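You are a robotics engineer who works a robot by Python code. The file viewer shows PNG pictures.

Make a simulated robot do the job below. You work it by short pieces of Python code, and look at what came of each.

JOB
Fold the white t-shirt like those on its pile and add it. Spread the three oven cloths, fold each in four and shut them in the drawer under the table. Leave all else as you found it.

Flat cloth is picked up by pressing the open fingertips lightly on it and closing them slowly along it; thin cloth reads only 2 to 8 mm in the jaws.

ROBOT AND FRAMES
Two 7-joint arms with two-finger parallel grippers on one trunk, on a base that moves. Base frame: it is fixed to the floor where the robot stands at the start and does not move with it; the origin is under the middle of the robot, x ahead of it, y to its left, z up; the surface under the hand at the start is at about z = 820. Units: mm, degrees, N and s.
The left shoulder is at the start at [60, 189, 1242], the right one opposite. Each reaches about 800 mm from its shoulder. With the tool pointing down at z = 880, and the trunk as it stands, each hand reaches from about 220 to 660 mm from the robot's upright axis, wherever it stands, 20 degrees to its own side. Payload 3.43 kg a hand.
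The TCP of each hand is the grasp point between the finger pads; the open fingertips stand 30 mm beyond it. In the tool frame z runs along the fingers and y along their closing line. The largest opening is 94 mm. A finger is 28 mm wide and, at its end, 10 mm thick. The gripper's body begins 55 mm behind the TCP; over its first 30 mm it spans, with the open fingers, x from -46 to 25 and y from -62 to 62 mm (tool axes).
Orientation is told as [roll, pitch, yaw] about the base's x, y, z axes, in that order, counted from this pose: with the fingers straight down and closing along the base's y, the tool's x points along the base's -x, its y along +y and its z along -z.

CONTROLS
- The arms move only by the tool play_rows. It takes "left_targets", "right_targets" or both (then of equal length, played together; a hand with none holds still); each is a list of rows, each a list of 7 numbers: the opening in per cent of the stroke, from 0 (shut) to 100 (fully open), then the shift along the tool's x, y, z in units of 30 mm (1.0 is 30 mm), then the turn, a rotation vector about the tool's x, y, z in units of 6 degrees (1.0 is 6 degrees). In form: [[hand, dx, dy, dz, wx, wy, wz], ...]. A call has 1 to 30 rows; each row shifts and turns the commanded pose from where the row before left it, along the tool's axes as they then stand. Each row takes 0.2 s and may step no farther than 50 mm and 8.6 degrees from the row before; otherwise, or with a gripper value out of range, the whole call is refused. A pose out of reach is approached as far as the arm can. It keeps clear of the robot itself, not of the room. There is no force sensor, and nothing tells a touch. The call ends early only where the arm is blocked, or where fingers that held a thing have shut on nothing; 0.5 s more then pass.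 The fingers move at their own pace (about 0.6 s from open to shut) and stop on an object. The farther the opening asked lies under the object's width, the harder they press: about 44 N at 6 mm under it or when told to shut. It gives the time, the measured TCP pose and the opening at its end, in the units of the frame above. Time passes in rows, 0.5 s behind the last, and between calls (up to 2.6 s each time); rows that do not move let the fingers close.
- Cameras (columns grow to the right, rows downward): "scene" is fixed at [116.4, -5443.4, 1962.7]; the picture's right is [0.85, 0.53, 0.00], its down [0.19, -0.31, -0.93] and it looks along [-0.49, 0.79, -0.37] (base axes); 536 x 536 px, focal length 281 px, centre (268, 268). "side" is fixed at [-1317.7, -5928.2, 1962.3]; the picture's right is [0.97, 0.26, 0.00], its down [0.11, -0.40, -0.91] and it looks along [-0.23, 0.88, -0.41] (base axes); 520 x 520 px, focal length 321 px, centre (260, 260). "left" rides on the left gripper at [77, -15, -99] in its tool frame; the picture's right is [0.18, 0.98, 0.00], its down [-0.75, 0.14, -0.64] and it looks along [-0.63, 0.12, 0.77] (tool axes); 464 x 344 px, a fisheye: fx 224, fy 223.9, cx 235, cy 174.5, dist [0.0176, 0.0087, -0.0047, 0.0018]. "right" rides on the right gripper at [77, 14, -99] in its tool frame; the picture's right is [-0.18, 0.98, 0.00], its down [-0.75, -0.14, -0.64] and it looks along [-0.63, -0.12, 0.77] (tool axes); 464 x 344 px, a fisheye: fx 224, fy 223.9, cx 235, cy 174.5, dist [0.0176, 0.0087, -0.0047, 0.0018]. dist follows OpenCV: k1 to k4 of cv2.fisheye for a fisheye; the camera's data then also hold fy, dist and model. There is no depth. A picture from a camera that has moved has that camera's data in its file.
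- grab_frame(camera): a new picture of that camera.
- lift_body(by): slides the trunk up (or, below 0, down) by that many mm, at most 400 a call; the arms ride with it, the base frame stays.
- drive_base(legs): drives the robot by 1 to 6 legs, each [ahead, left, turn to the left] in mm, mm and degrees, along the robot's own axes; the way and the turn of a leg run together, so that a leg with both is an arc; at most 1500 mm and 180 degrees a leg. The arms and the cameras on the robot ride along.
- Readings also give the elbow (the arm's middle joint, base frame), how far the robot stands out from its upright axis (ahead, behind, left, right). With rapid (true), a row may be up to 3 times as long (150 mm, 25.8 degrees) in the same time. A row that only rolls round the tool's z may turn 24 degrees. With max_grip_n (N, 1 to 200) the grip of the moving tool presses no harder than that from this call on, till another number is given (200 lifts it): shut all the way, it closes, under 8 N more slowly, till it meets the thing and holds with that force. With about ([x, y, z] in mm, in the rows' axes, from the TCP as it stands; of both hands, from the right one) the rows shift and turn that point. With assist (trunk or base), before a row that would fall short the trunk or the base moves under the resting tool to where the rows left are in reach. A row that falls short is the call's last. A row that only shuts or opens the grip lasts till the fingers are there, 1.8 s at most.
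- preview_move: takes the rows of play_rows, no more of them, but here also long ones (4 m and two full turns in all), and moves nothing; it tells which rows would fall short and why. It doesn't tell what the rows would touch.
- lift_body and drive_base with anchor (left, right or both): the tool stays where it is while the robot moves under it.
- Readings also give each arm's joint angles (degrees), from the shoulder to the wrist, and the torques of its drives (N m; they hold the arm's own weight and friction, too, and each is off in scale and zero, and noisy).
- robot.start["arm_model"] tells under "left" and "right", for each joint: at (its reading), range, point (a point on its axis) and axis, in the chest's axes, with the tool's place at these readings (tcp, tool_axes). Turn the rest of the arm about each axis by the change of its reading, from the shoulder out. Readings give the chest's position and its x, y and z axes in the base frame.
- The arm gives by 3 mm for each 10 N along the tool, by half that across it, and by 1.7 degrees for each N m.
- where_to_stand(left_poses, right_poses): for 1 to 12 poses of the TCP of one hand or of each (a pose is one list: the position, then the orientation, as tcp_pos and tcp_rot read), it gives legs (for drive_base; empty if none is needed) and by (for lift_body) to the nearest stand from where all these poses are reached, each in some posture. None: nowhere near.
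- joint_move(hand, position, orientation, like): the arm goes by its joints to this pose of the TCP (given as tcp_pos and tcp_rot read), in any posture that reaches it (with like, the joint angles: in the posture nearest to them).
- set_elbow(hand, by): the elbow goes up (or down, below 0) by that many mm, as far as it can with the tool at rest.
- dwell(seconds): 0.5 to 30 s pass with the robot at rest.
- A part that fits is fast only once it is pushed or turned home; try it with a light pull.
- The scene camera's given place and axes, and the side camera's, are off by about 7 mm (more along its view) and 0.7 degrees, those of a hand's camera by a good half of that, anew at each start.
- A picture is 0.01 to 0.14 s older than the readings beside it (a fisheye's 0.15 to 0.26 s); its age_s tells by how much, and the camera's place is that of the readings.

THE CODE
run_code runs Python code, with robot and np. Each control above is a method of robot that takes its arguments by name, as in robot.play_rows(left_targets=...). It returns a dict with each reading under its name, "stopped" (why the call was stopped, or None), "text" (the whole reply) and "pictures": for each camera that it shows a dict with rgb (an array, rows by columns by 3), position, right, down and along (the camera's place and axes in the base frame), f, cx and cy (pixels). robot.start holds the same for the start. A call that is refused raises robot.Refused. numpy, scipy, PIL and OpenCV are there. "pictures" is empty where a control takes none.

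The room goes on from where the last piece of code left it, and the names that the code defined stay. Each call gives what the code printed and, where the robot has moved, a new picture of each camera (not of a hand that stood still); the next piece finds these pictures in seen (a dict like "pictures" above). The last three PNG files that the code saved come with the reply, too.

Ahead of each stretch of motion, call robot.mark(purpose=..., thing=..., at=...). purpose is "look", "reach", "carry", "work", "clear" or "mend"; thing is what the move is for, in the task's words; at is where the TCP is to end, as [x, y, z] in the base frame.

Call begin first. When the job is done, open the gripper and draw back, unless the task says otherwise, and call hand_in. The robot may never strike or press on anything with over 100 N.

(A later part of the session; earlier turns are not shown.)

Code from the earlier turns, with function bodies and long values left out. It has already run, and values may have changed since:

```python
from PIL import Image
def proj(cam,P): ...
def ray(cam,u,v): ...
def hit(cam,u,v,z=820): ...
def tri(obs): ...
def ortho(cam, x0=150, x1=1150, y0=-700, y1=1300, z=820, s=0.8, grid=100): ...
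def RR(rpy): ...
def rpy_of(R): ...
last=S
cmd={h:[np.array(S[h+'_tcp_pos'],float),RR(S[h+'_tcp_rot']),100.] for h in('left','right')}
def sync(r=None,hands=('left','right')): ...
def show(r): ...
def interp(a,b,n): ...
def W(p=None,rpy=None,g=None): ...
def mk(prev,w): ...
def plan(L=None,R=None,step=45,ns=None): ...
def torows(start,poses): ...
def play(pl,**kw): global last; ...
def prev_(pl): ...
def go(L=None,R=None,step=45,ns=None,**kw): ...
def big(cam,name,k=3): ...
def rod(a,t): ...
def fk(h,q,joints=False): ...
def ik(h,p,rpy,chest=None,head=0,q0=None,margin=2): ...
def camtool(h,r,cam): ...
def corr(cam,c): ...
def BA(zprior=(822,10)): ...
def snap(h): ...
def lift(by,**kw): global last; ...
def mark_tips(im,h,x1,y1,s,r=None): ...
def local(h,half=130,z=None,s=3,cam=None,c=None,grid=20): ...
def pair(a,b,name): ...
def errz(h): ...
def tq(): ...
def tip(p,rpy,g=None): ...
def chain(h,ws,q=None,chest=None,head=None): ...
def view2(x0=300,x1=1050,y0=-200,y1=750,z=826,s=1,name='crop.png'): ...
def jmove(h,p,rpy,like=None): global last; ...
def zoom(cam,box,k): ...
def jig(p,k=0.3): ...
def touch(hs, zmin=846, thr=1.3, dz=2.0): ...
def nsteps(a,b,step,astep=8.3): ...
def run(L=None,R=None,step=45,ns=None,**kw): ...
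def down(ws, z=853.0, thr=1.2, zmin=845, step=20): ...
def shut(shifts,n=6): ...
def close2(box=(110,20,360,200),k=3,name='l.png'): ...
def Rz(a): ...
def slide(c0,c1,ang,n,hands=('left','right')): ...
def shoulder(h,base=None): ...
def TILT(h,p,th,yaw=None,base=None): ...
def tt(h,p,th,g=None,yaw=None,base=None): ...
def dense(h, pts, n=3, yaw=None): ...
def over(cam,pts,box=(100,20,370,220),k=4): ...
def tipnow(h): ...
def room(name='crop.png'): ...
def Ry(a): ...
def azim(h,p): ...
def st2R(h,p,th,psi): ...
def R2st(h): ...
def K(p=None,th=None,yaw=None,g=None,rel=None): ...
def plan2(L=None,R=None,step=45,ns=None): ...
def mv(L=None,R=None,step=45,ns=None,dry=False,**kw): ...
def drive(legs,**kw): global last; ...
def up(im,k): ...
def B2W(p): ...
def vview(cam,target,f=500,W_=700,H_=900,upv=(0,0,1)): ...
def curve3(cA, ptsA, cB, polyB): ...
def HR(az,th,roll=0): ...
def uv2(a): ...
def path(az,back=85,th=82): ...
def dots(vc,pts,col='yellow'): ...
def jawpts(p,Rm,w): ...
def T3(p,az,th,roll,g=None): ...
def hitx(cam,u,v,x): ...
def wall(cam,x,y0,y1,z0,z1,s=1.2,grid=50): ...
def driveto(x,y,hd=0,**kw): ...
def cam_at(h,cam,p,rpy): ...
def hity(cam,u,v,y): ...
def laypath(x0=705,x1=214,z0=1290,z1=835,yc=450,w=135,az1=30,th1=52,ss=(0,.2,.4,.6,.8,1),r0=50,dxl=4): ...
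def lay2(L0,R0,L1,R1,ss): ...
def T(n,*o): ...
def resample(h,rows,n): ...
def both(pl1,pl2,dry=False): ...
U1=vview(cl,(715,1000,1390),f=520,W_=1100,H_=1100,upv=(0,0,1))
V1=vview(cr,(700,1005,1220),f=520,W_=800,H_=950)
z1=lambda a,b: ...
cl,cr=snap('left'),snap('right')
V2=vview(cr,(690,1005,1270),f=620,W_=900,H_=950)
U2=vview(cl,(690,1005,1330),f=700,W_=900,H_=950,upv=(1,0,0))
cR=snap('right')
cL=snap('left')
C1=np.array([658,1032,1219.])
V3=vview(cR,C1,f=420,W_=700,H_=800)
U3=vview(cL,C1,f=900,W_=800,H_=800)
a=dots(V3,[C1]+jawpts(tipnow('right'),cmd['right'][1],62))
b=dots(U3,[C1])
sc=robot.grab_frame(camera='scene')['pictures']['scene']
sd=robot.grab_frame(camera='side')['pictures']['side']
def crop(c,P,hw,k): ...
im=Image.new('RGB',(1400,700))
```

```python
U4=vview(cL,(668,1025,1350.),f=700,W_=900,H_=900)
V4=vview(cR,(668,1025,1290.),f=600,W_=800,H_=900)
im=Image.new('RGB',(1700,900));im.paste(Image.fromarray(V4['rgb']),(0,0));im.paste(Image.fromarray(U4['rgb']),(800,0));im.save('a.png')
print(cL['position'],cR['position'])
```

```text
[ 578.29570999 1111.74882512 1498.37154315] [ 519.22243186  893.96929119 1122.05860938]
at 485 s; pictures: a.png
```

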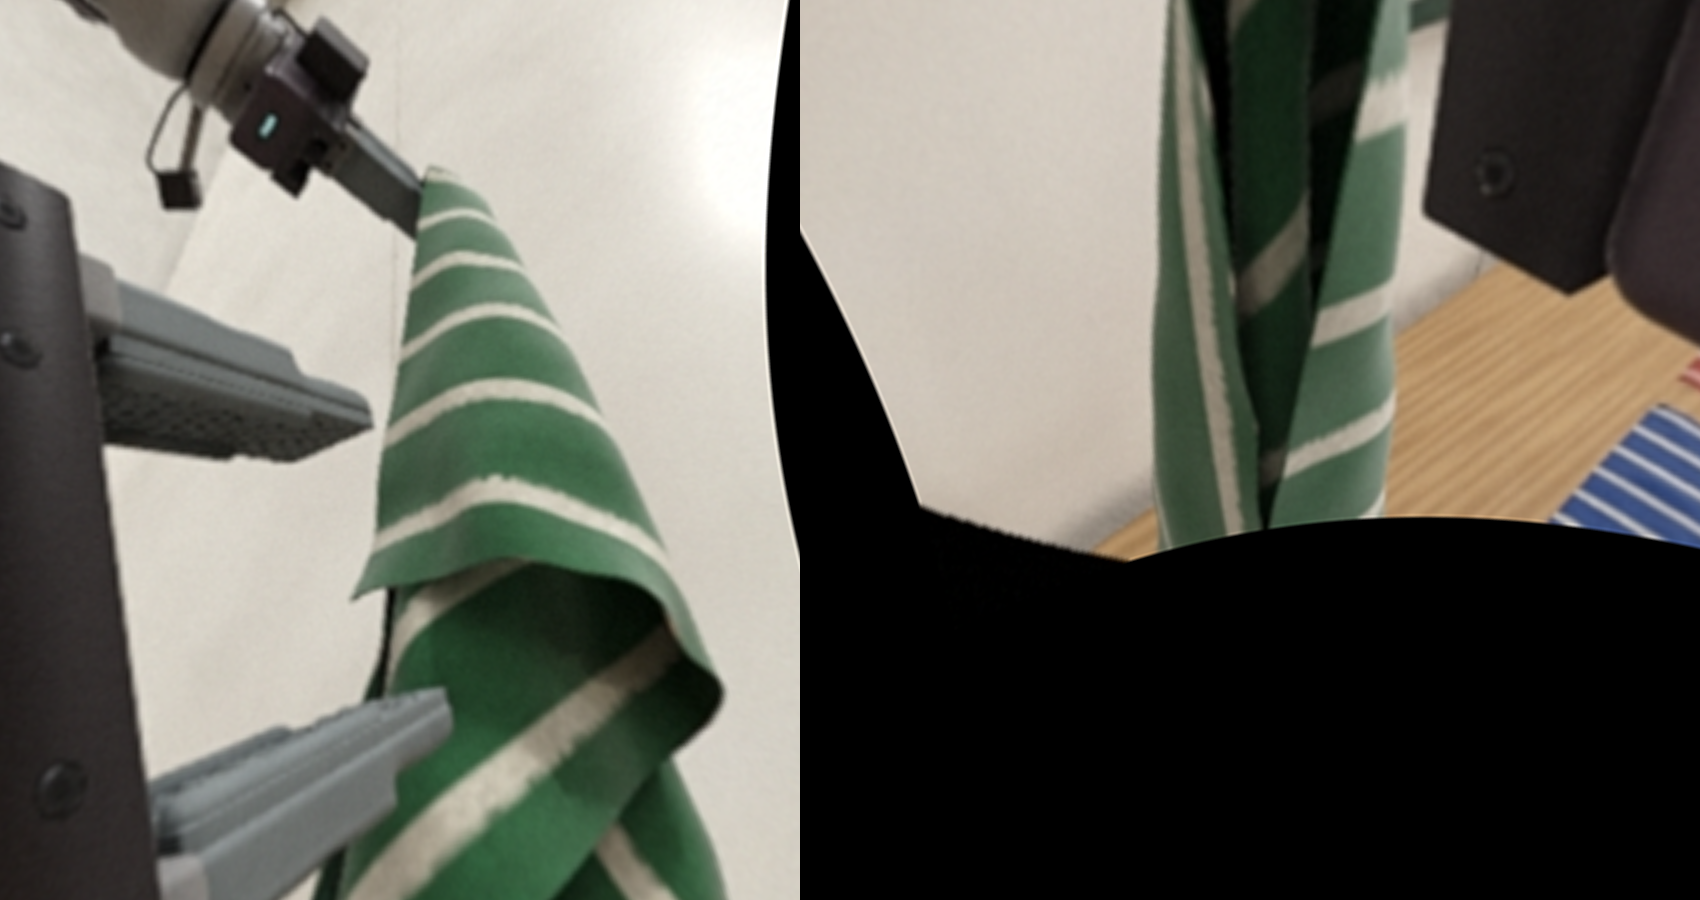

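```python
Vs={1:(428,178),2:(418,227),3:(411,280),4:(402,354),5:(386,438),6:(373,545)}
Us=[(553,125),(515,332),(482,468)]
for off in(1,2,3):
    for i,u in enumerate(Us): T(f'off{off} s{i+off}',(V4,*Vs[i+off]),(U4,*u))
for nm,px in[('c',(352,600)),('6',(373,545)),('5',(386,438))]:
    d=ray(V4,*px);print(nm,[np.round(cR['position']+d*s) for s in(190,205,220,235,250)])
print(tipnow('left'))
```

```text
off1 s1 [ 653.  994. 1441.] [14.1 14.1]
off1 s2 [ 651. 1004. 1400.] [14.2 14.2]
off1 s3 [ 651. 1014. 1365.] [15.3 15.3]
off2 s2 [ 660. 1004. 1437.] [1.2 1.2]
off2 s3 [ 659. 1010. 1390.] [1.5 1.5]
off2 s4 [ 662. 1018. 1342.] [0.2 0.2]
off3 s3 [ 668. 1013. 1428.] [13.3 13.3]
off3 s4 [ 670. 1016. 1370.] [16.4 16.4]
off3 s5 [ 671. 1020. 1312.] [16.9 16.9]
c [array([ 637., 1017., 1206.]), array([ 646., 1027., 1212.]), array([ 656., 1037., 1219.]), array([ 665., 1047., 1226.]), array([ 674., 1056., 1232.])]
6 [array([ 635., 1008., 1221.]), array([ 645., 1016., 1228.]), array([ 654., 1025., 1236.]), array([ 663., 1034., 1244.]), array([ 672., 1043., 1252.])]
5 [array([ 623.,  991., 1248.]), array([ 631.,  999., 1258.]), array([ 640., 1007., 1268.]), array([ 648., 1015., 1277.]), array([ 656., 1022., 1287.])]
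[ 695. 1012. 1500.]
at 485 s; pictures: none, as the robot has not moved
```

```python
C1=cR['position']+ray(V4,352,600)*229
apex=np.array([672,1003,1497.])
Wd=np.linalg.norm(C1-apex);print(C1,Wd)
edge=[(352,600),(375,592),(400,585),(425,579),(450,572),(475,563),(500,557),(530,558),(560,565),(590,571),(620,578),(645,590),(665,605),(678,630),(690,655),(722,690)]
from scipy.optimize import brentq
P=[C1];t=0
for px in edge[1:]:
    d=ray(V4,*px);ss=np.arange(150,300,.25);Q=cR['position']+ss[:,None]*d
    dt=np.linalg.norm(Q-P[-1],axis=1);err=np.linalg.norm(Q-apex,axis=1)-np.hypot(Wd,t+dt)
    i=np.argmin(np.abs(err)+0.002*dt);t+=dt[i];P.append(Q[i]);print(px,np.round(Q[i]),round(t),round(err[i],1))
```

```text
[ 661.20225975 1042.62534421 1222.97494291] 277.08571058757104
(375, 592) [ 660. 1029. 1221.] 13 -0.0
(400, 585) [ 659. 1017. 1219.] 26 0.0
(425, 579) [ 659. 1006. 1218.] 37 -0.0
(450, 572) [ 658.  995. 1216.] 48 0.0
(475, 563) [ 657.  984. 1215.] 59 -0.0
(500, 557) [ 657.  975. 1213.] 68 0.0
(530, 558) [ 661.  968. 1212.] 77 -0.0
(560, 565) [ 667.  962. 1210.] 86 -0.0
(590, 571) [ 673.  956. 1208.] 94 -0.0
(620, 578) [ 679.  950. 1206.] 103 -0.1
(645, 590) [ 687.  946. 1204.] 112 0.0
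(665, 605) [ 695.  944. 1202.] 120 -0.1
(678, 630) [ 705.  946. 1198.] 131 0.0
(690, 655) [ 715.  947. 1193.] 143 -0.1
(722, 690) [ 733.  946. 1187.] 162 0.0
at 485 s; pictures: none, as the robot has not moved
```

```python
th=123;az=3
Rm=HR(az,th,90);zt=Rm[:,2];n=Rm[:,1]*np.sign(Rm[2,1]);print(zt,n)
E=np.array([660,1022,1220.])
G=E+25*zt+(31-6)*n;print(G)
robot.mark(purpose='reach',thing='green oven cloth',at=list(G-30*zt))
r=run(R=[T3(G-36*zt-3*n,az,th,90),T3(G,az,th,90)],step=[25,14])
cR=snap('right');V5=vview(cR,G,f=600,W_=900,H_=900)
dots(V5,[C1,E]).save('a.png');print(last['right_joint angles'])
```

```text
[0.8375212  0.04389263 0.54463904] [-0.54389263 -0.0285042   0.83867057]
[ 667.34071432 1022.38471054 1254.58274007]
6 rows: every row is in reach
t 486.7 stopped None base [129.0, 947.1, 0.1] trunk [-816.0, 174.0]
  left [665.0, 1020.0, 1502.1] [85.8, -0.1, -100.1] gap 2.3 err [-0.5  2.8  0. ] q [-16.6, -4.5, 2.5, 108.9, 27.2, -14.3, -115.9]
  right [641.8, 1023.0, 1238.3] [-123.1, -0.2, 93.1] gap 62.1 err [-0.4  1.9  0.1] q [-42.2, 23.5, 69.0, 59.4, 32.5, -100.2, -107.4]
[-42.2, 23.5, 69.0, 59.4, 32.5, -100.2, -107.4]
at 487 s; pictures: scene, right, side, a.png
```

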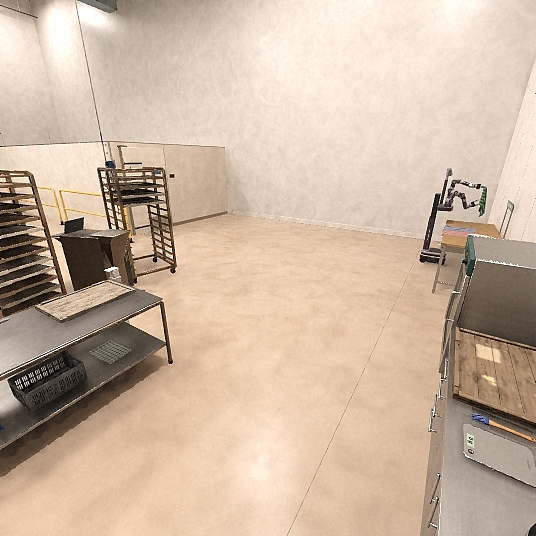

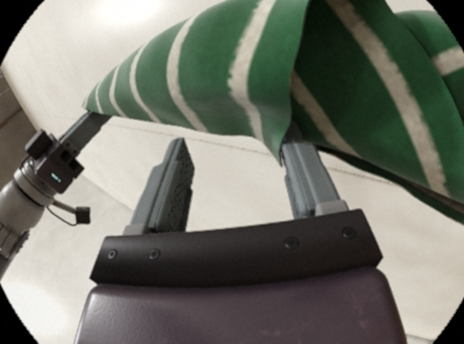

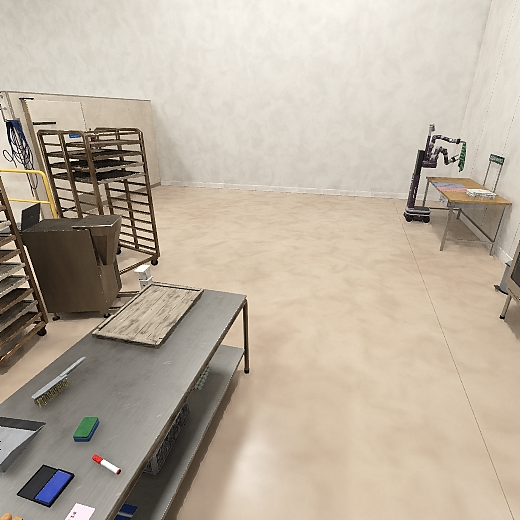

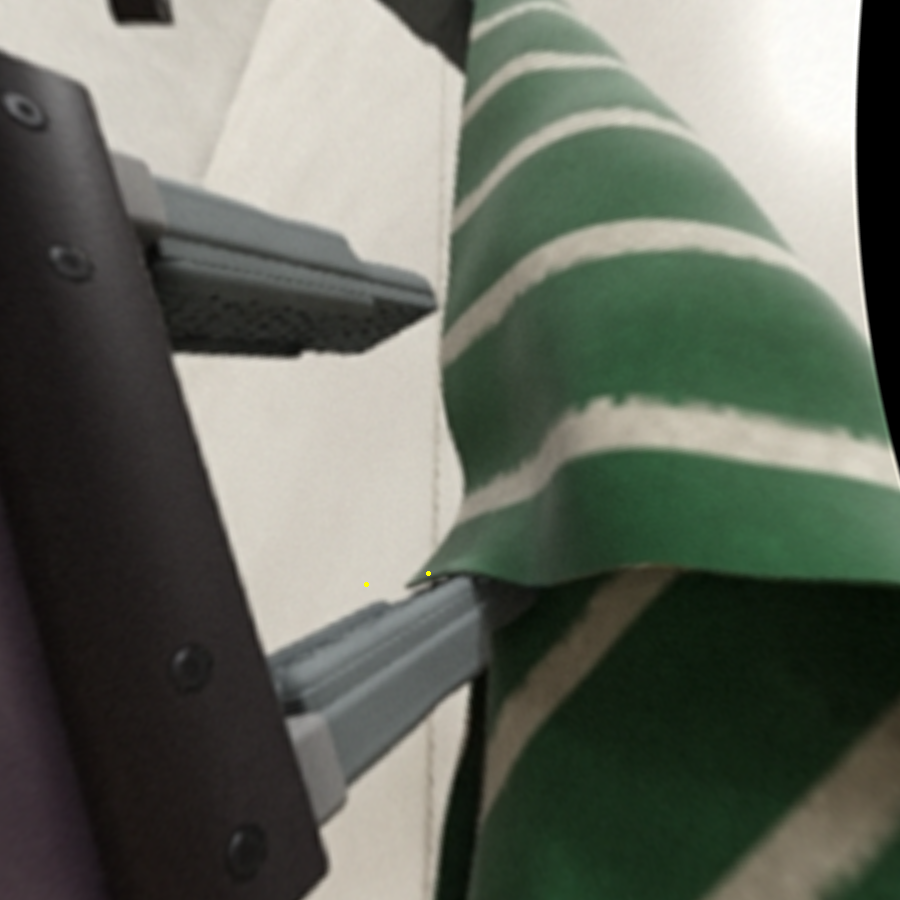

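```python
cR=snap('right');V6=vview(cR,G-20*n,f=1000,W_=900,H_=900)
Rm=cmd['right'][1];tp=tipnow('right')
pts=[tp-31*n+sx*14*Rm[:,0]-k*Rm[:,2] for sx in(-1,1) for k in(0,10,20,30,40)]
dots(V6,pts).save('a.png')
T('corner',(V4,352,600),(V5,408,585))
```

```text
corner [ 657. 1032. 1219.] [4.7 4.7]
at 489 s; pictures: a.png
```

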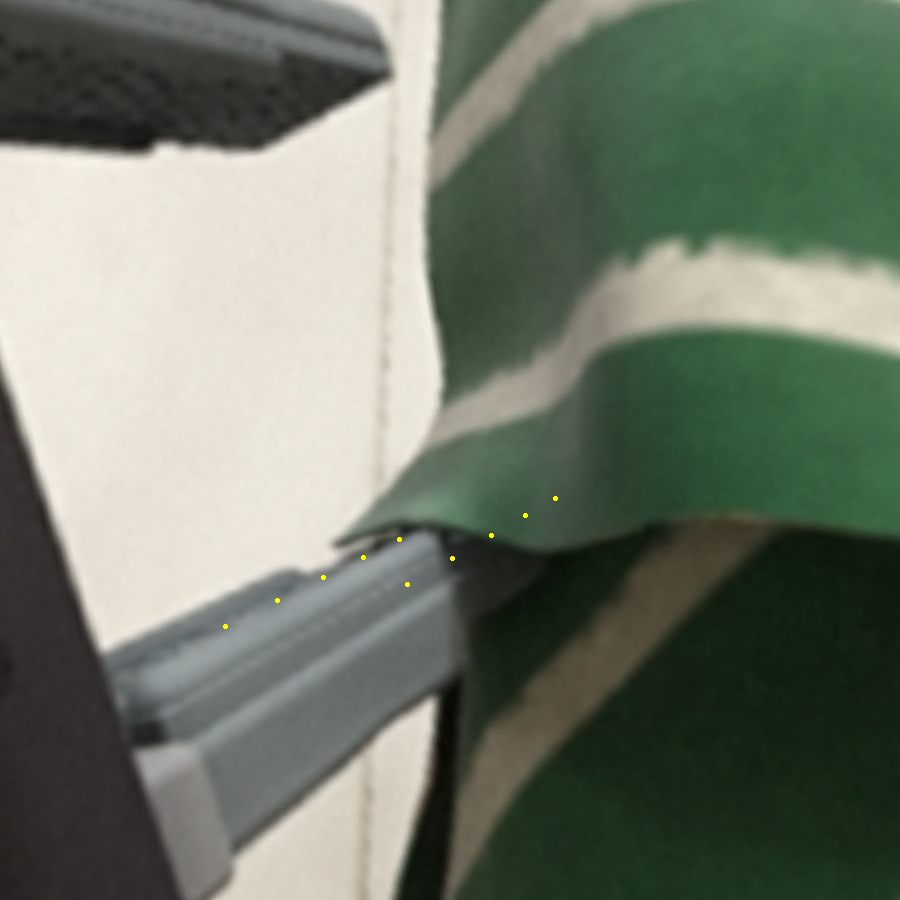

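```python
r=go(R=[T3(G-4*n+2*zt,az,th,90,0)],ns=[5])
cR=snap('right');V7=vview(cR,G,f=600,W_=900,H_=900);Image.fromarray(V7['rgb']).save('a.png')
```

```text
t 491.4 stopped None base [129.0, 947.1, 0.1] trunk [-816.0, 174.0]
  left [665.0, 1020.0, 1502.1] [85.8, -0.2, -100.1] gap 2.3 err [-0.5  2.8  0. ] q [-16.6, -4.5, 2.5, 108.9, 27.2, -14.3, -115.9]
  right [645.6, 1023.0, 1236.6] [-122.8, 0.0, 93.1] gap 4.7 err [-0.5  1.7  0.6] q [-41.8, 24.2, 68.5, 58.9, 32.2, -99.6, -107.4]
at 492 s; pictures: scene, right, side, a.png
```

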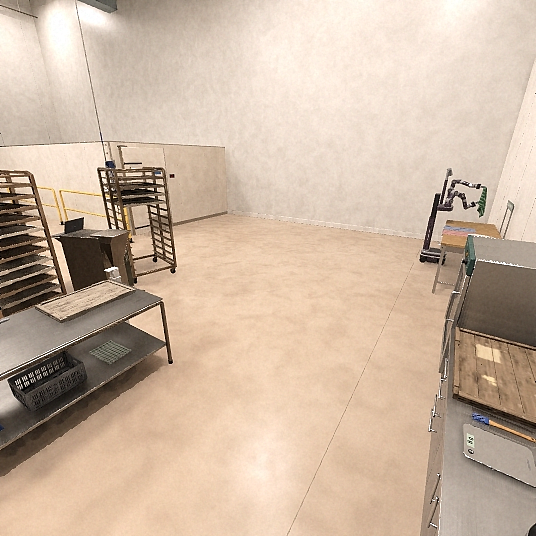

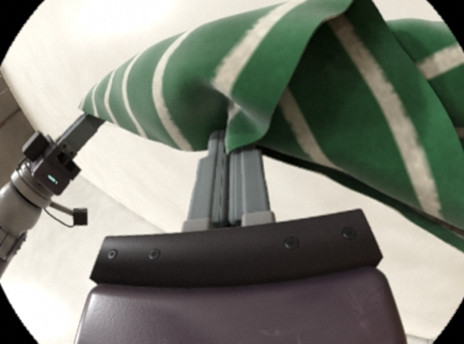

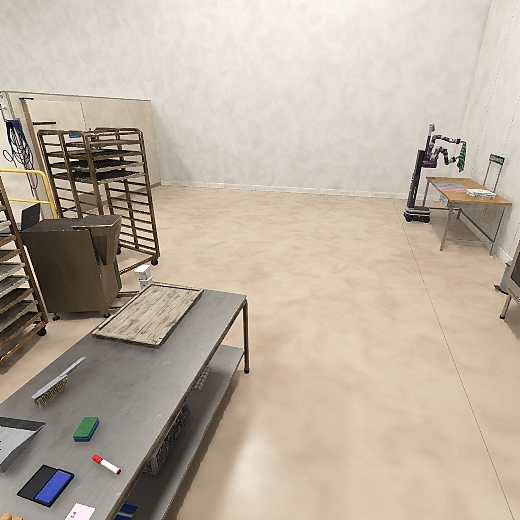

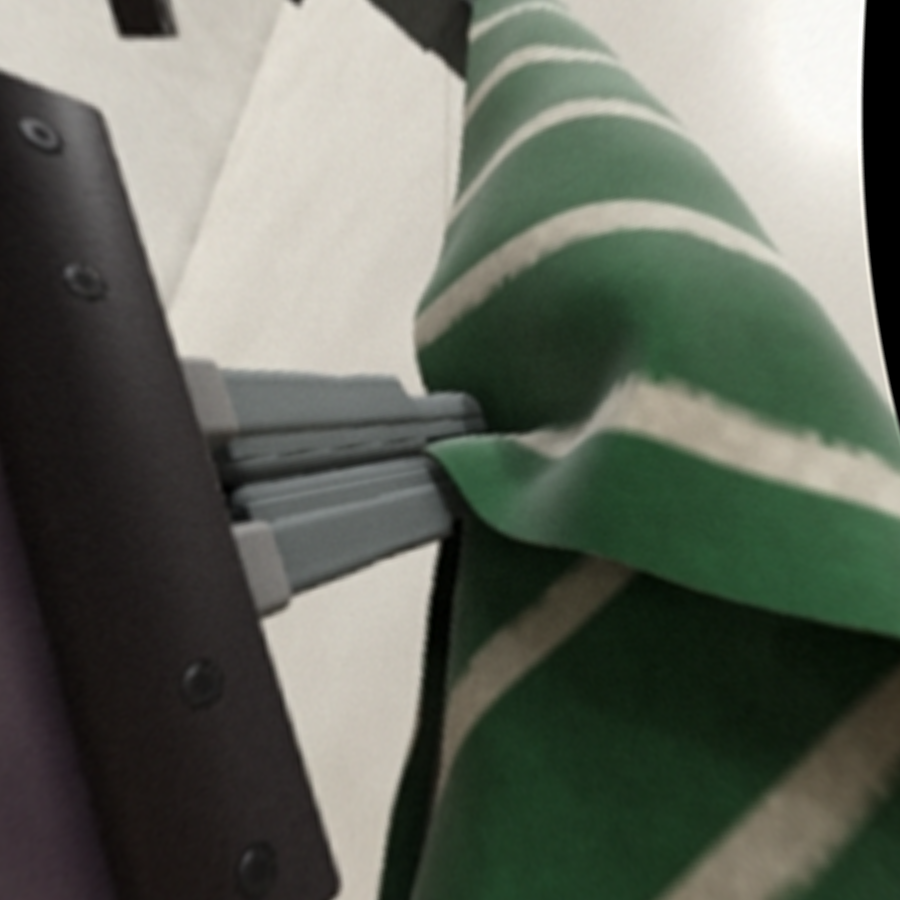

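```python
robot.mark(purpose='carry',thing='green oven cloth',at=[670,850,1350])
driveto(-128,850,0)
print(tipnow('left'),tipnow('right'))
```

```text
t 495.1 stopped None base [-126.6, 854.9, -0.7] trunk [-818.0, 172.0]
  left [409.2, 921.0, 1502.3] [85.8, -0.1, -100.6] gap 2.3 err [0. 0. 0.] q [-16.6, -4.5, 2.5, 108.9, 27.2, -14.3, -115.9]
  right [389.8, 923.6, 1236.4] [-123.1, 0.1, 92.5] gap 4.6 err [0. 0. 0.] q [-41.7, 24.5, 68.5, 58.7, 32.2, -99.9, -107.6]
[ 438.60816421  915.49251035 1500.10285743] [ 414.90639458  924.72478992 1252.78303388]
at 495 s; pictures: scene, right, left, side
```

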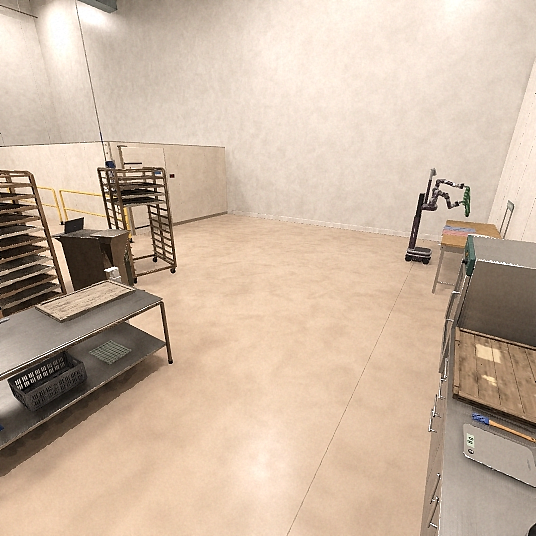

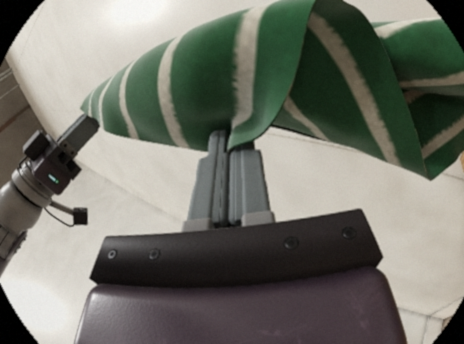

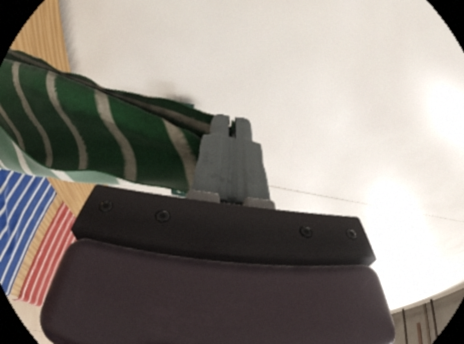

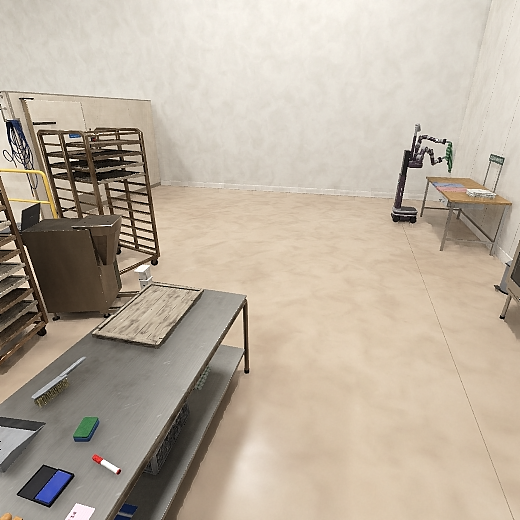

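```python
L0=tipnow('left');R0_=tipnow('right')
Ls=[(495,925,1490),(550,937,1470),(605,950,1440),(650,960,1405),(690,970,1370)]
rel=[(-80,-20,-230),(-105,-90,-196),(-90,-165,-145),(-45,-220,-75),(0,-238,0)]
Lw=[T3(p,-10-3*i,86,-90) for i,p in enumerate(Ls,1)]
Rw=[T3(np.add(p,q),a,t,90) for p,q,a,t in zip(Ls,rel,(6,10,15,20,25),(116,108,100,92,86))]
print([round(np.linalg.norm(q)) for q in rel])
pl=plan(Lw,Rw,step=32);r=prev_(pl)
try: print(chain('left',Lw));print(chain('right',Rw))
except Exception as e: print(e)
```

```text
[244, 240, 237, 237, 238]
17 rows: every row is in reach
left [ 466.  932. 1492.] [  86.    0. -103.] 0.0 [-10.   6.   0. 101. -10. -14. -81.]
left [ 521.  945. 1472.] [  86.   -0. -106.] 0.0 [ -5.  18.  -3.  93. -36. -18. -56.]
left [ 577.  960. 1442.] [  86.    0. -109.] 0.0 [ -1.  31.  -5.  83. -51. -22. -42.]
left [ 622.  971. 1407.] [  86.   -0. -112.] 0.0 [  2.  43.  -7.  71. -62. -26. -33.]
left [ 663.  983. 1372.] [  86.   -0. -115.] 0.0 [  4.  57.  -9.  56. -74. -29. -20.]
None
right [ 388.  902. 1247.] [-116.    0.   96.] 0.0 [ -39.   14.   70.   69.   29.  -93. -104.]
right [ 417.  842. 1265.] [-108.   -0.  100.] 0.0 [-27.   3.  69.  80.  16. -80. -98.]
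right [ 486.  777. 1290.] [-100.   -0.  105.] 0.0 [-10.   4.  60.  77.  -6. -61. -86.]
right [ 577.  730. 1329.] [-92.  -0. 110.] 0.0 [ -0.  20.  40.  63. -32. -40. -63.]
right [ 663.  719. 1372.] [-86.  -0. 115.] 0.0 [  2.  52.   5.  43. -79. -29. -15.]
None
at 499 s; pictures: scene, side
```

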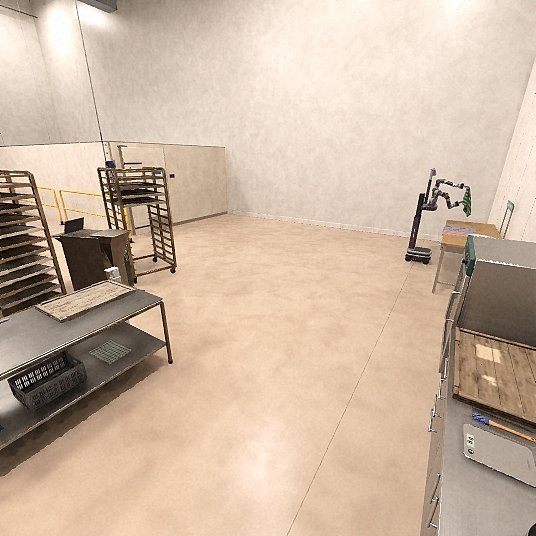

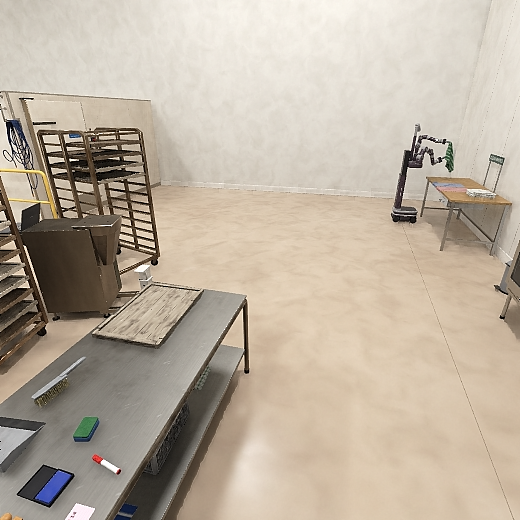

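```python
r=play(pl)
cR=snap('right');cL=snap('left')
a=vview(cR,(690,880,1230),f=380,W_=900,H_=900);b=vview(cL,(690,820,1230),f=380,W_=900,H_=900)
im=Image.new('RGB',(1800,900));im.paste(Image.fromarray(b['rgb']),(0,0));im.paste(Image.fromarray(a['rgb']),(900,0));im.save('a.png')
def far(P,hw=35,k=10,name='c.png'):
    sc=robot.grab_frame(camera='scene')['pictures']['scene'];sd=robot.grab_frame(camera='side')['pictures']['side']
    im=Image.new('RGB',(4*hw*k,2*hw*k));im.paste(crop(sc,P,hw,k),(0,0));im.paste(crop(sd,P,hw,k),(2*hw*k,0));im.save(name)
far((690,850,1150))
```

```text
t 506.7 stopped None base [-126.5, 854.9, -0.7] trunk [-818.0, 172.0]
  left [662.7, 982.3, 1371.7] [86.0, 0.1, -114.9] gap 2.2 err [-0.2 -0.3 -0.4] q [3.3, 54.0, -6.1, 56.2, -72.4, -29.2, -22.2]
  right [662.5, 719.6, 1372.0] [-86.2, -0.1, 114.7] gap 4.8 err [-0.4  0.2 -0.1] q [2.7, 48.5, 8.3, 44.7, -76.2, -28.8, -17.6]
at 509 s; pictures: scene, right, left, side, a.png, c.png
```

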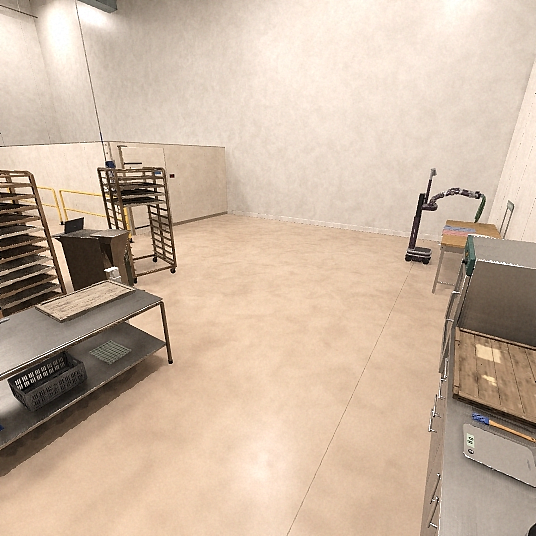

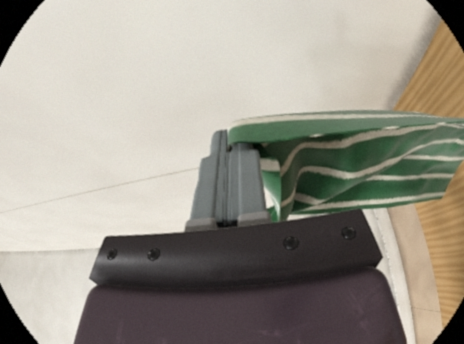

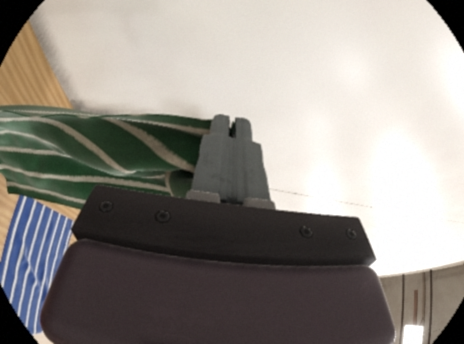

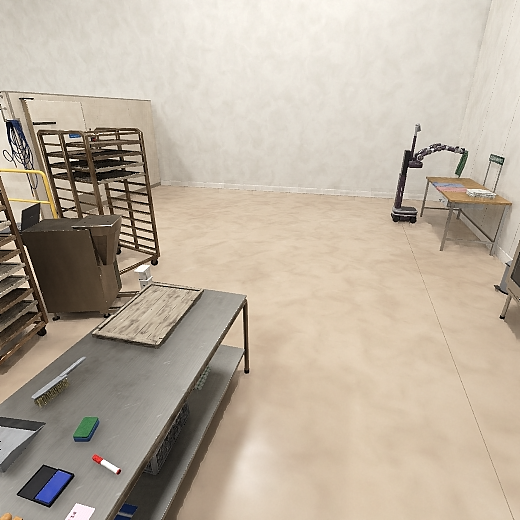

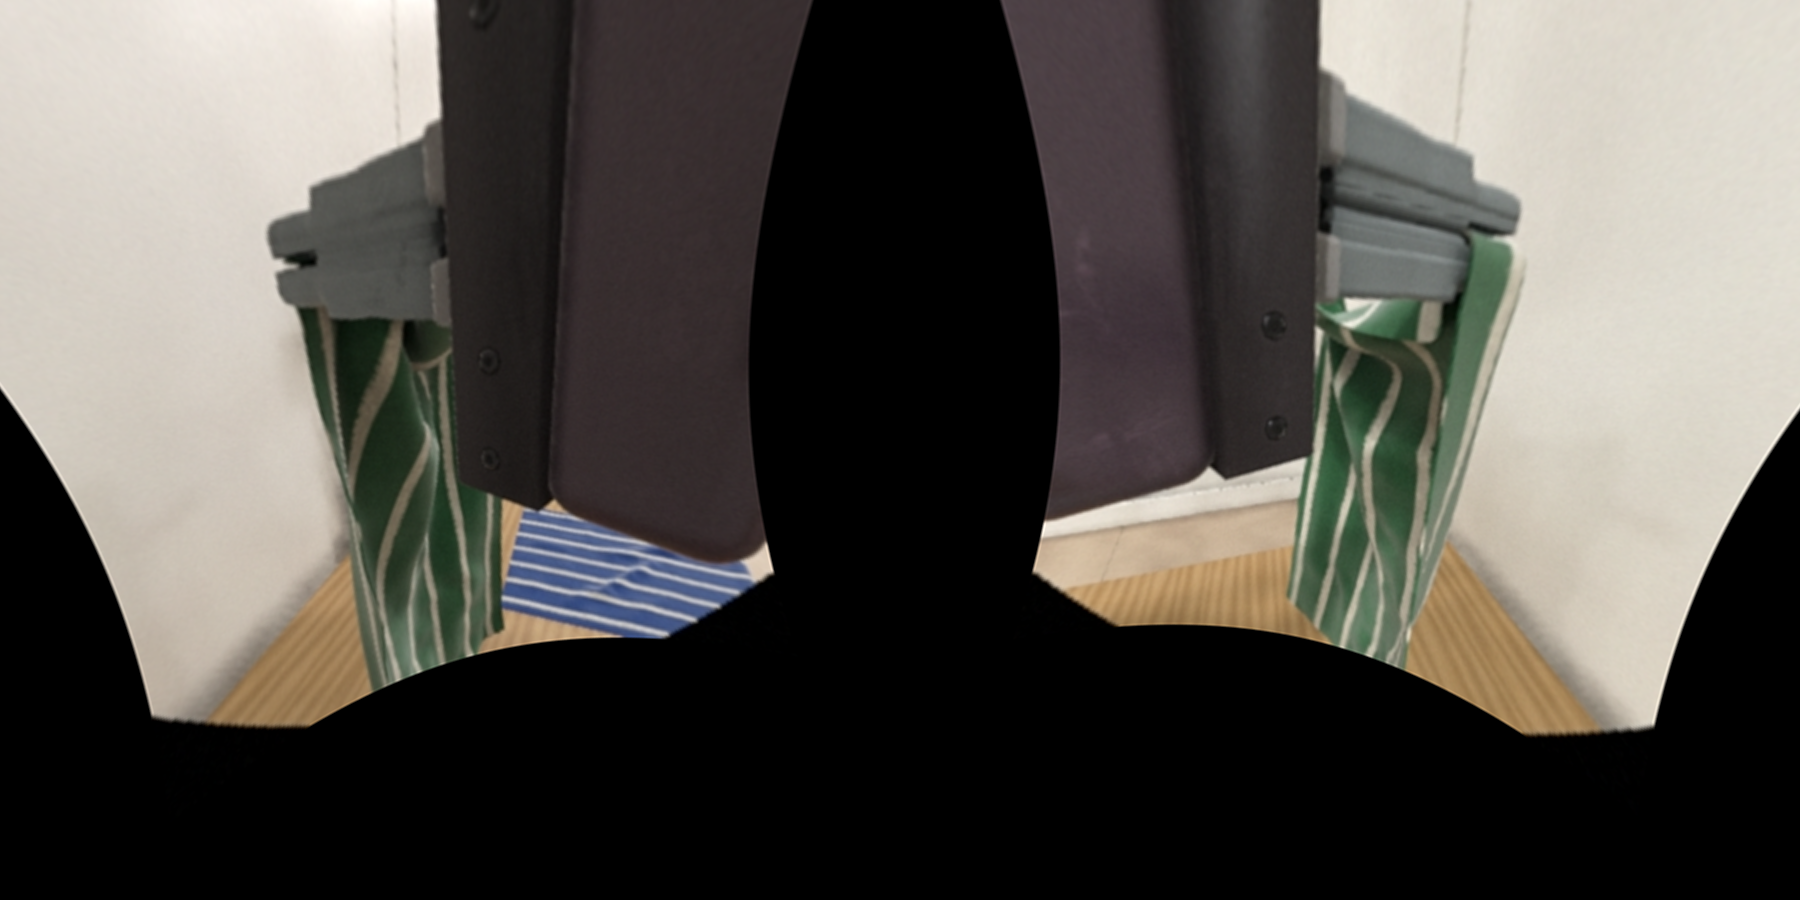

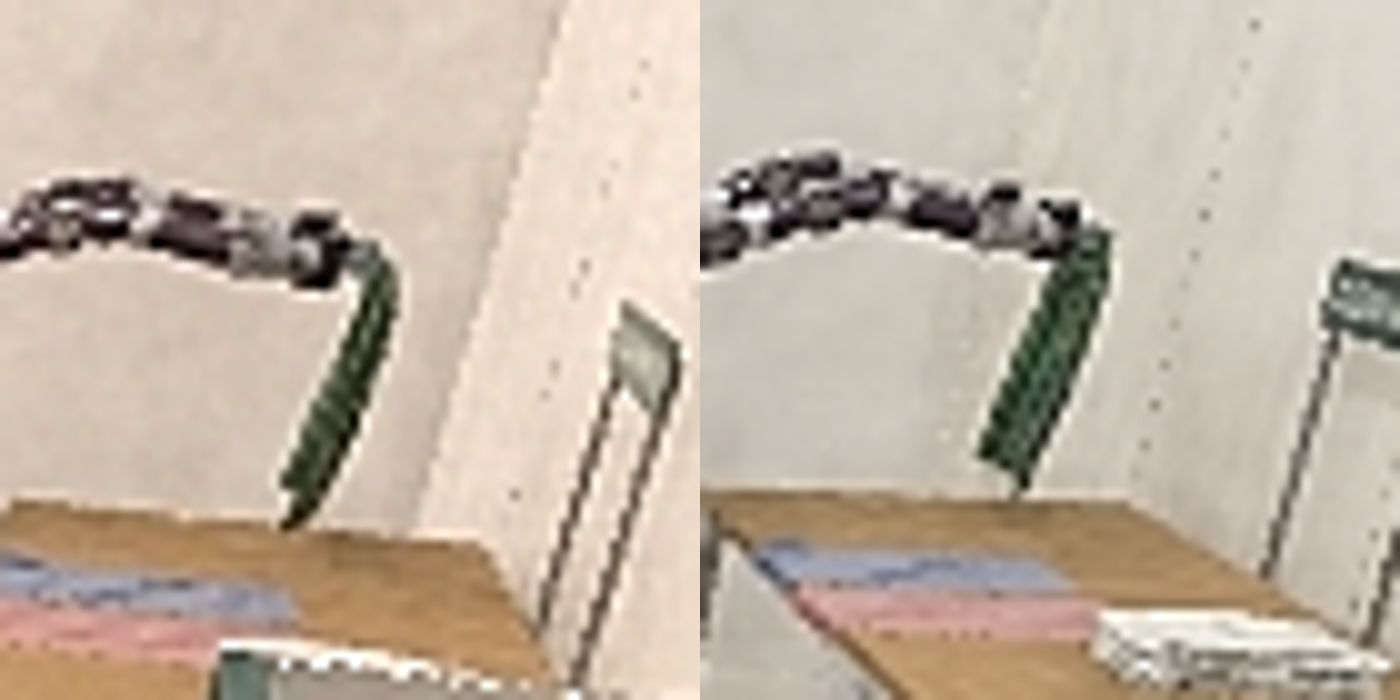

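```python
r=run(L=[T3((692,980,1335),-28,84,-90)],R=[T3((680,722,1335),28,84,90)],step=14)
def two(z=1230,f=380):
    global cR,cL
    cR=snap('right');cL=snap('left');m=(tipnow('left')+tipnow('right'))/2
    a=vview(cR,(m[0],m[1],z),f=f,W_=900,H_=900);b=vview(cL,(m[0],m[1],z),f=f,W_=900,H_=900)
    im=Image.new('RGB',(1800,900));im.paste(Image.fromarray(b['rgb']),(0,0));im.paste(Image.fromarray(a['rgb']),(900,0));im.save('a.png');return b,a
b,a=two(1200,520);far((690,850,1100),28,12)
print(last['left_joint torques'],last['right_joint torques'])
```

```text
3 rows: every row is in reach
t 510.6 stopped None base [-126.5, 854.9, -0.7] trunk [-818.0, 172.0]
  left [665.9, 994.0, 1337.7] [84.0, 0.0, -117.9] gap 2.2 err [ 0.2 -0.  -0.4] q [5.5, 57.6, -5.8, 54.1, -76.5, -33.8, -20.0]
  right [653.8, 707.5, 1338.1] [-84.0, 0.1, 117.9] gap 1.9 err [ 0.1 -0.5 -0. ] q [5.0, 47.9, 11.1, 47.2, -76.3, -34.3, -20.5]
[0.21, -20.67, -12.16, -6.39, 0.77, -0.47, -0.05] [0.65, -16.8, -11.28, -6.98, 0.56, -0.25, -0.03]
at 511 s; pictures: scene, right, left, side, a.png, c.png
```

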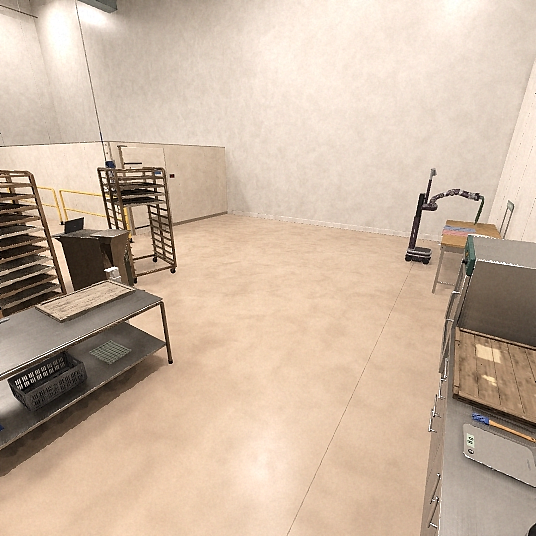

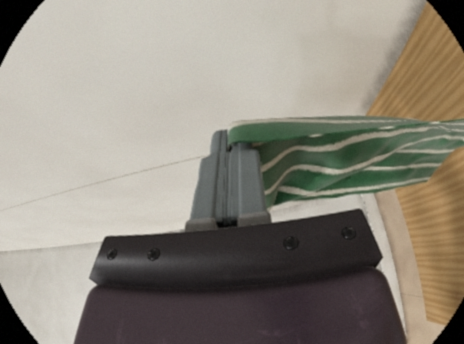

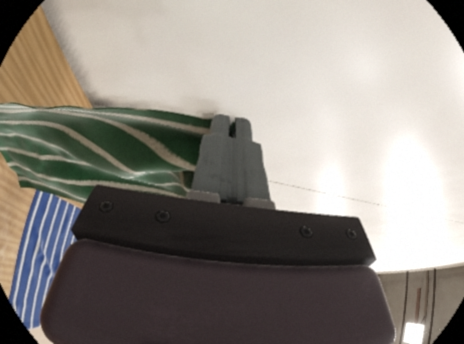

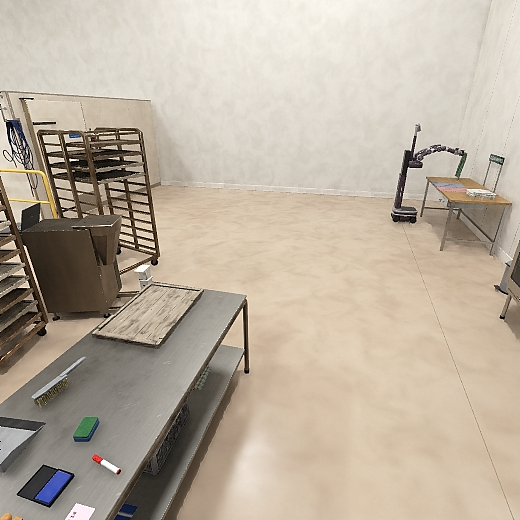

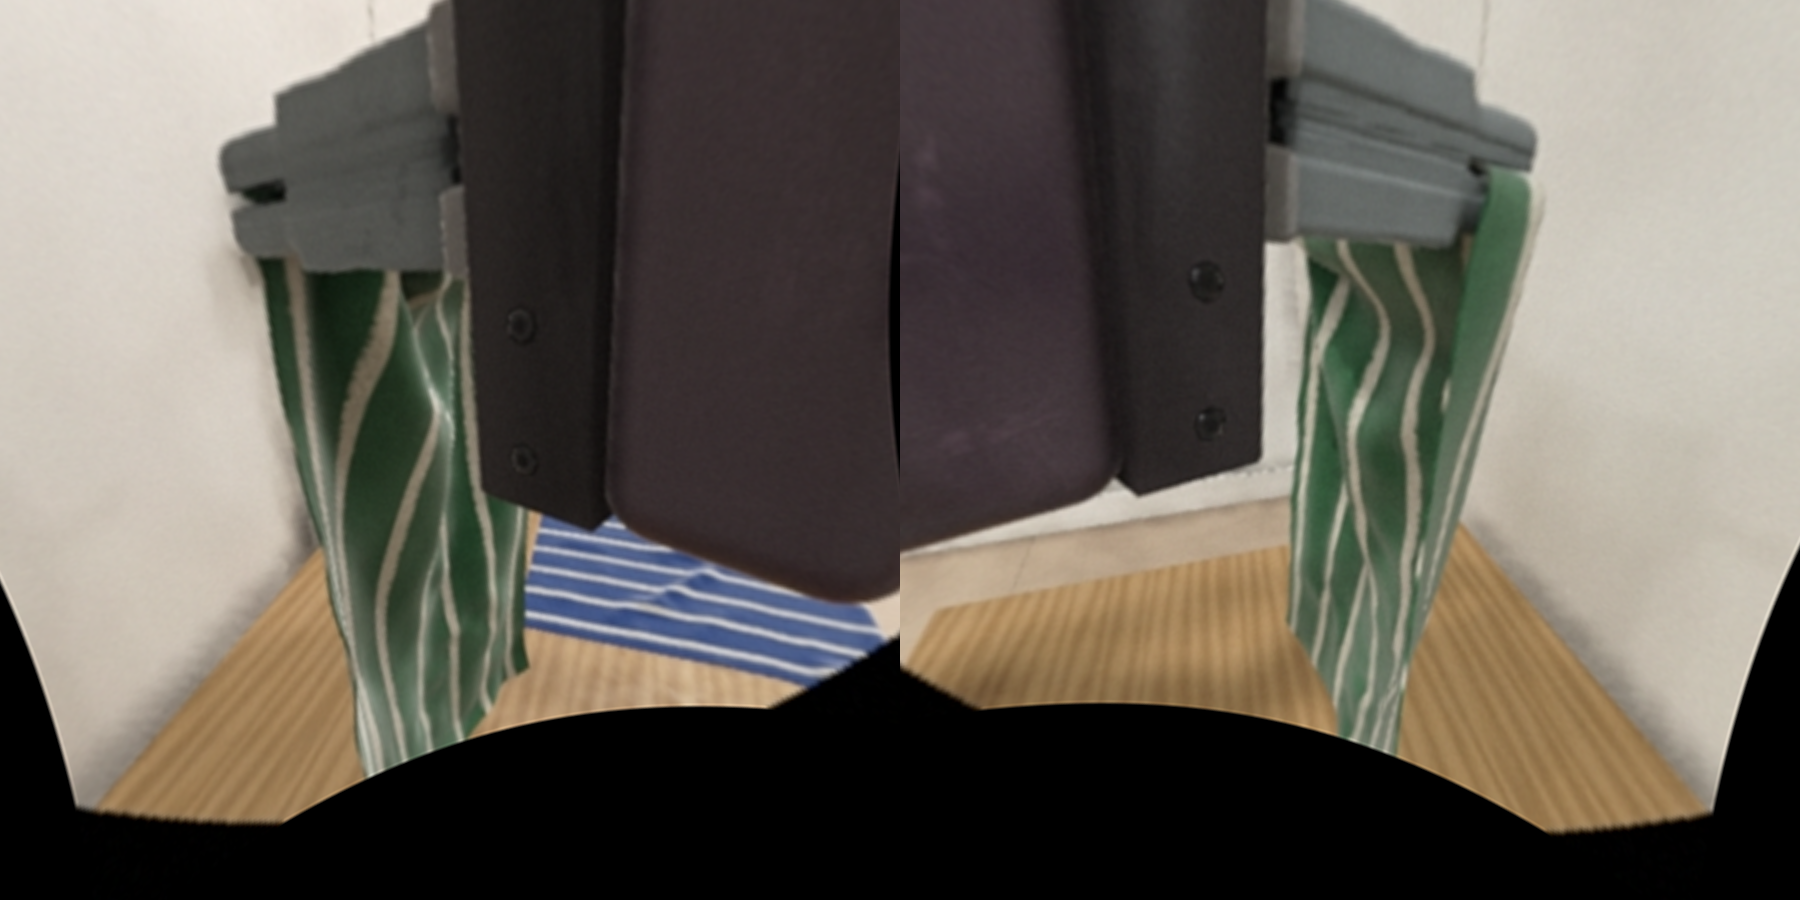

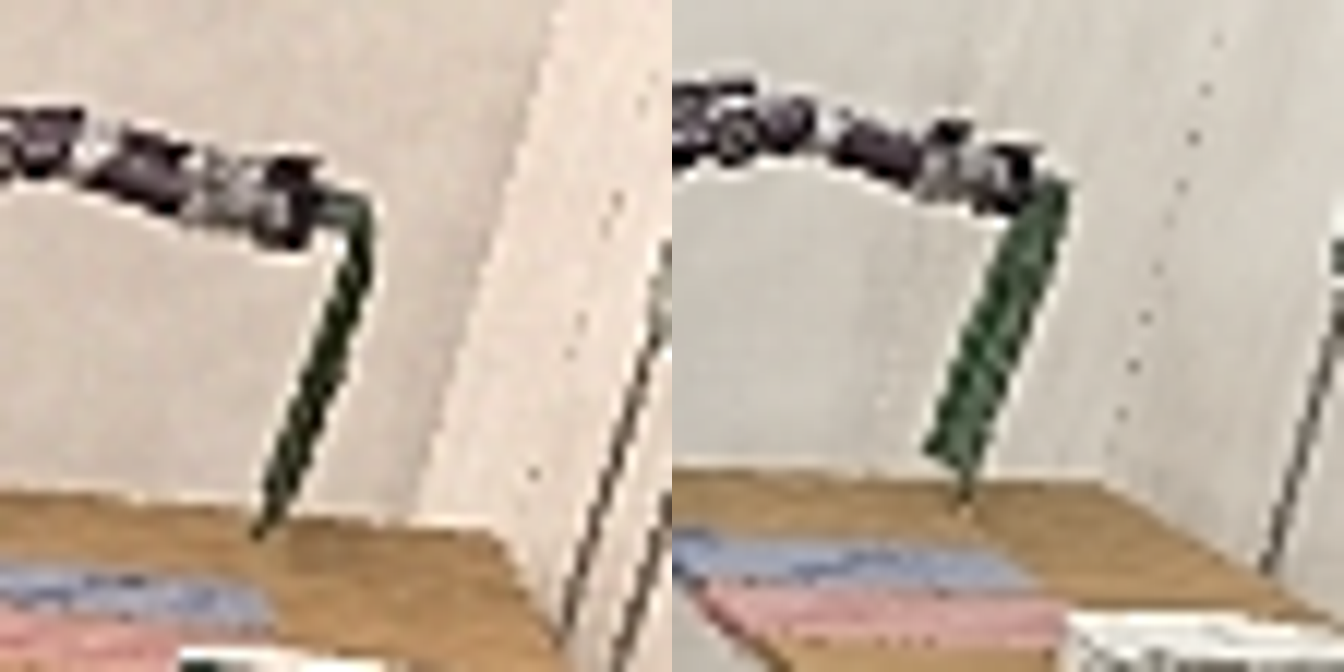

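```python
print('sag pt',[np.round(hity(b,415,303,y)) for y in(880,850,820)])
print('R-bottom corner',[np.round(hity(b,528,667,y)) for y in(740,715,690)])
print('L-bottom corner',[np.round(hity(a,387,625,y)) for y in(960,985,1010)])
b2=vview(cL,(685,850,1290),f=1300,W_=900,H_=900);a2=vview(cR,(685,850,1290),f=1300,W_=900,H_=900)
im=Image.new('RGB',(1800,900));im.paste(dots(b2,[(680,y,1335) for y in range(730,980,20)]),(0,0));im.paste(dots(a2,[(680,y,1335) for y in range(730,980,20)]),(900,0));im.save('a.png')
b3=vview(cL,(690,830,900),f=1000,W_=900,H_=900,upv=(1,0,0));a3=vview(cR,(690,870,900),f=1000,W_=900,H_=900,upv=(1,0,0))
im=Image.new('RGB',(1800,900));im.paste(dots(b3,[(690,y,850) for y in range(700,1001,50)]),(0,0));im.paste(dots(a3,[(690,y,850) for y in range(700,1001,50)]),(900,0));im.save('b.png')
```

```text
sag pt [array([ 694.,  880., 1289.]), array([ 705.,  850., 1282.]), array([ 716.,  820., 1276.])]
R-bottom corner [array([638., 740., 910.]), array([639., 715., 881.]), array([641., 690., 852.])]
L-bottom corner [array([658., 960., 970.]), array([662., 985., 945.]), array([ 665., 1010.,  920.])]
at 511 s; pictures: a.png, b.png
```

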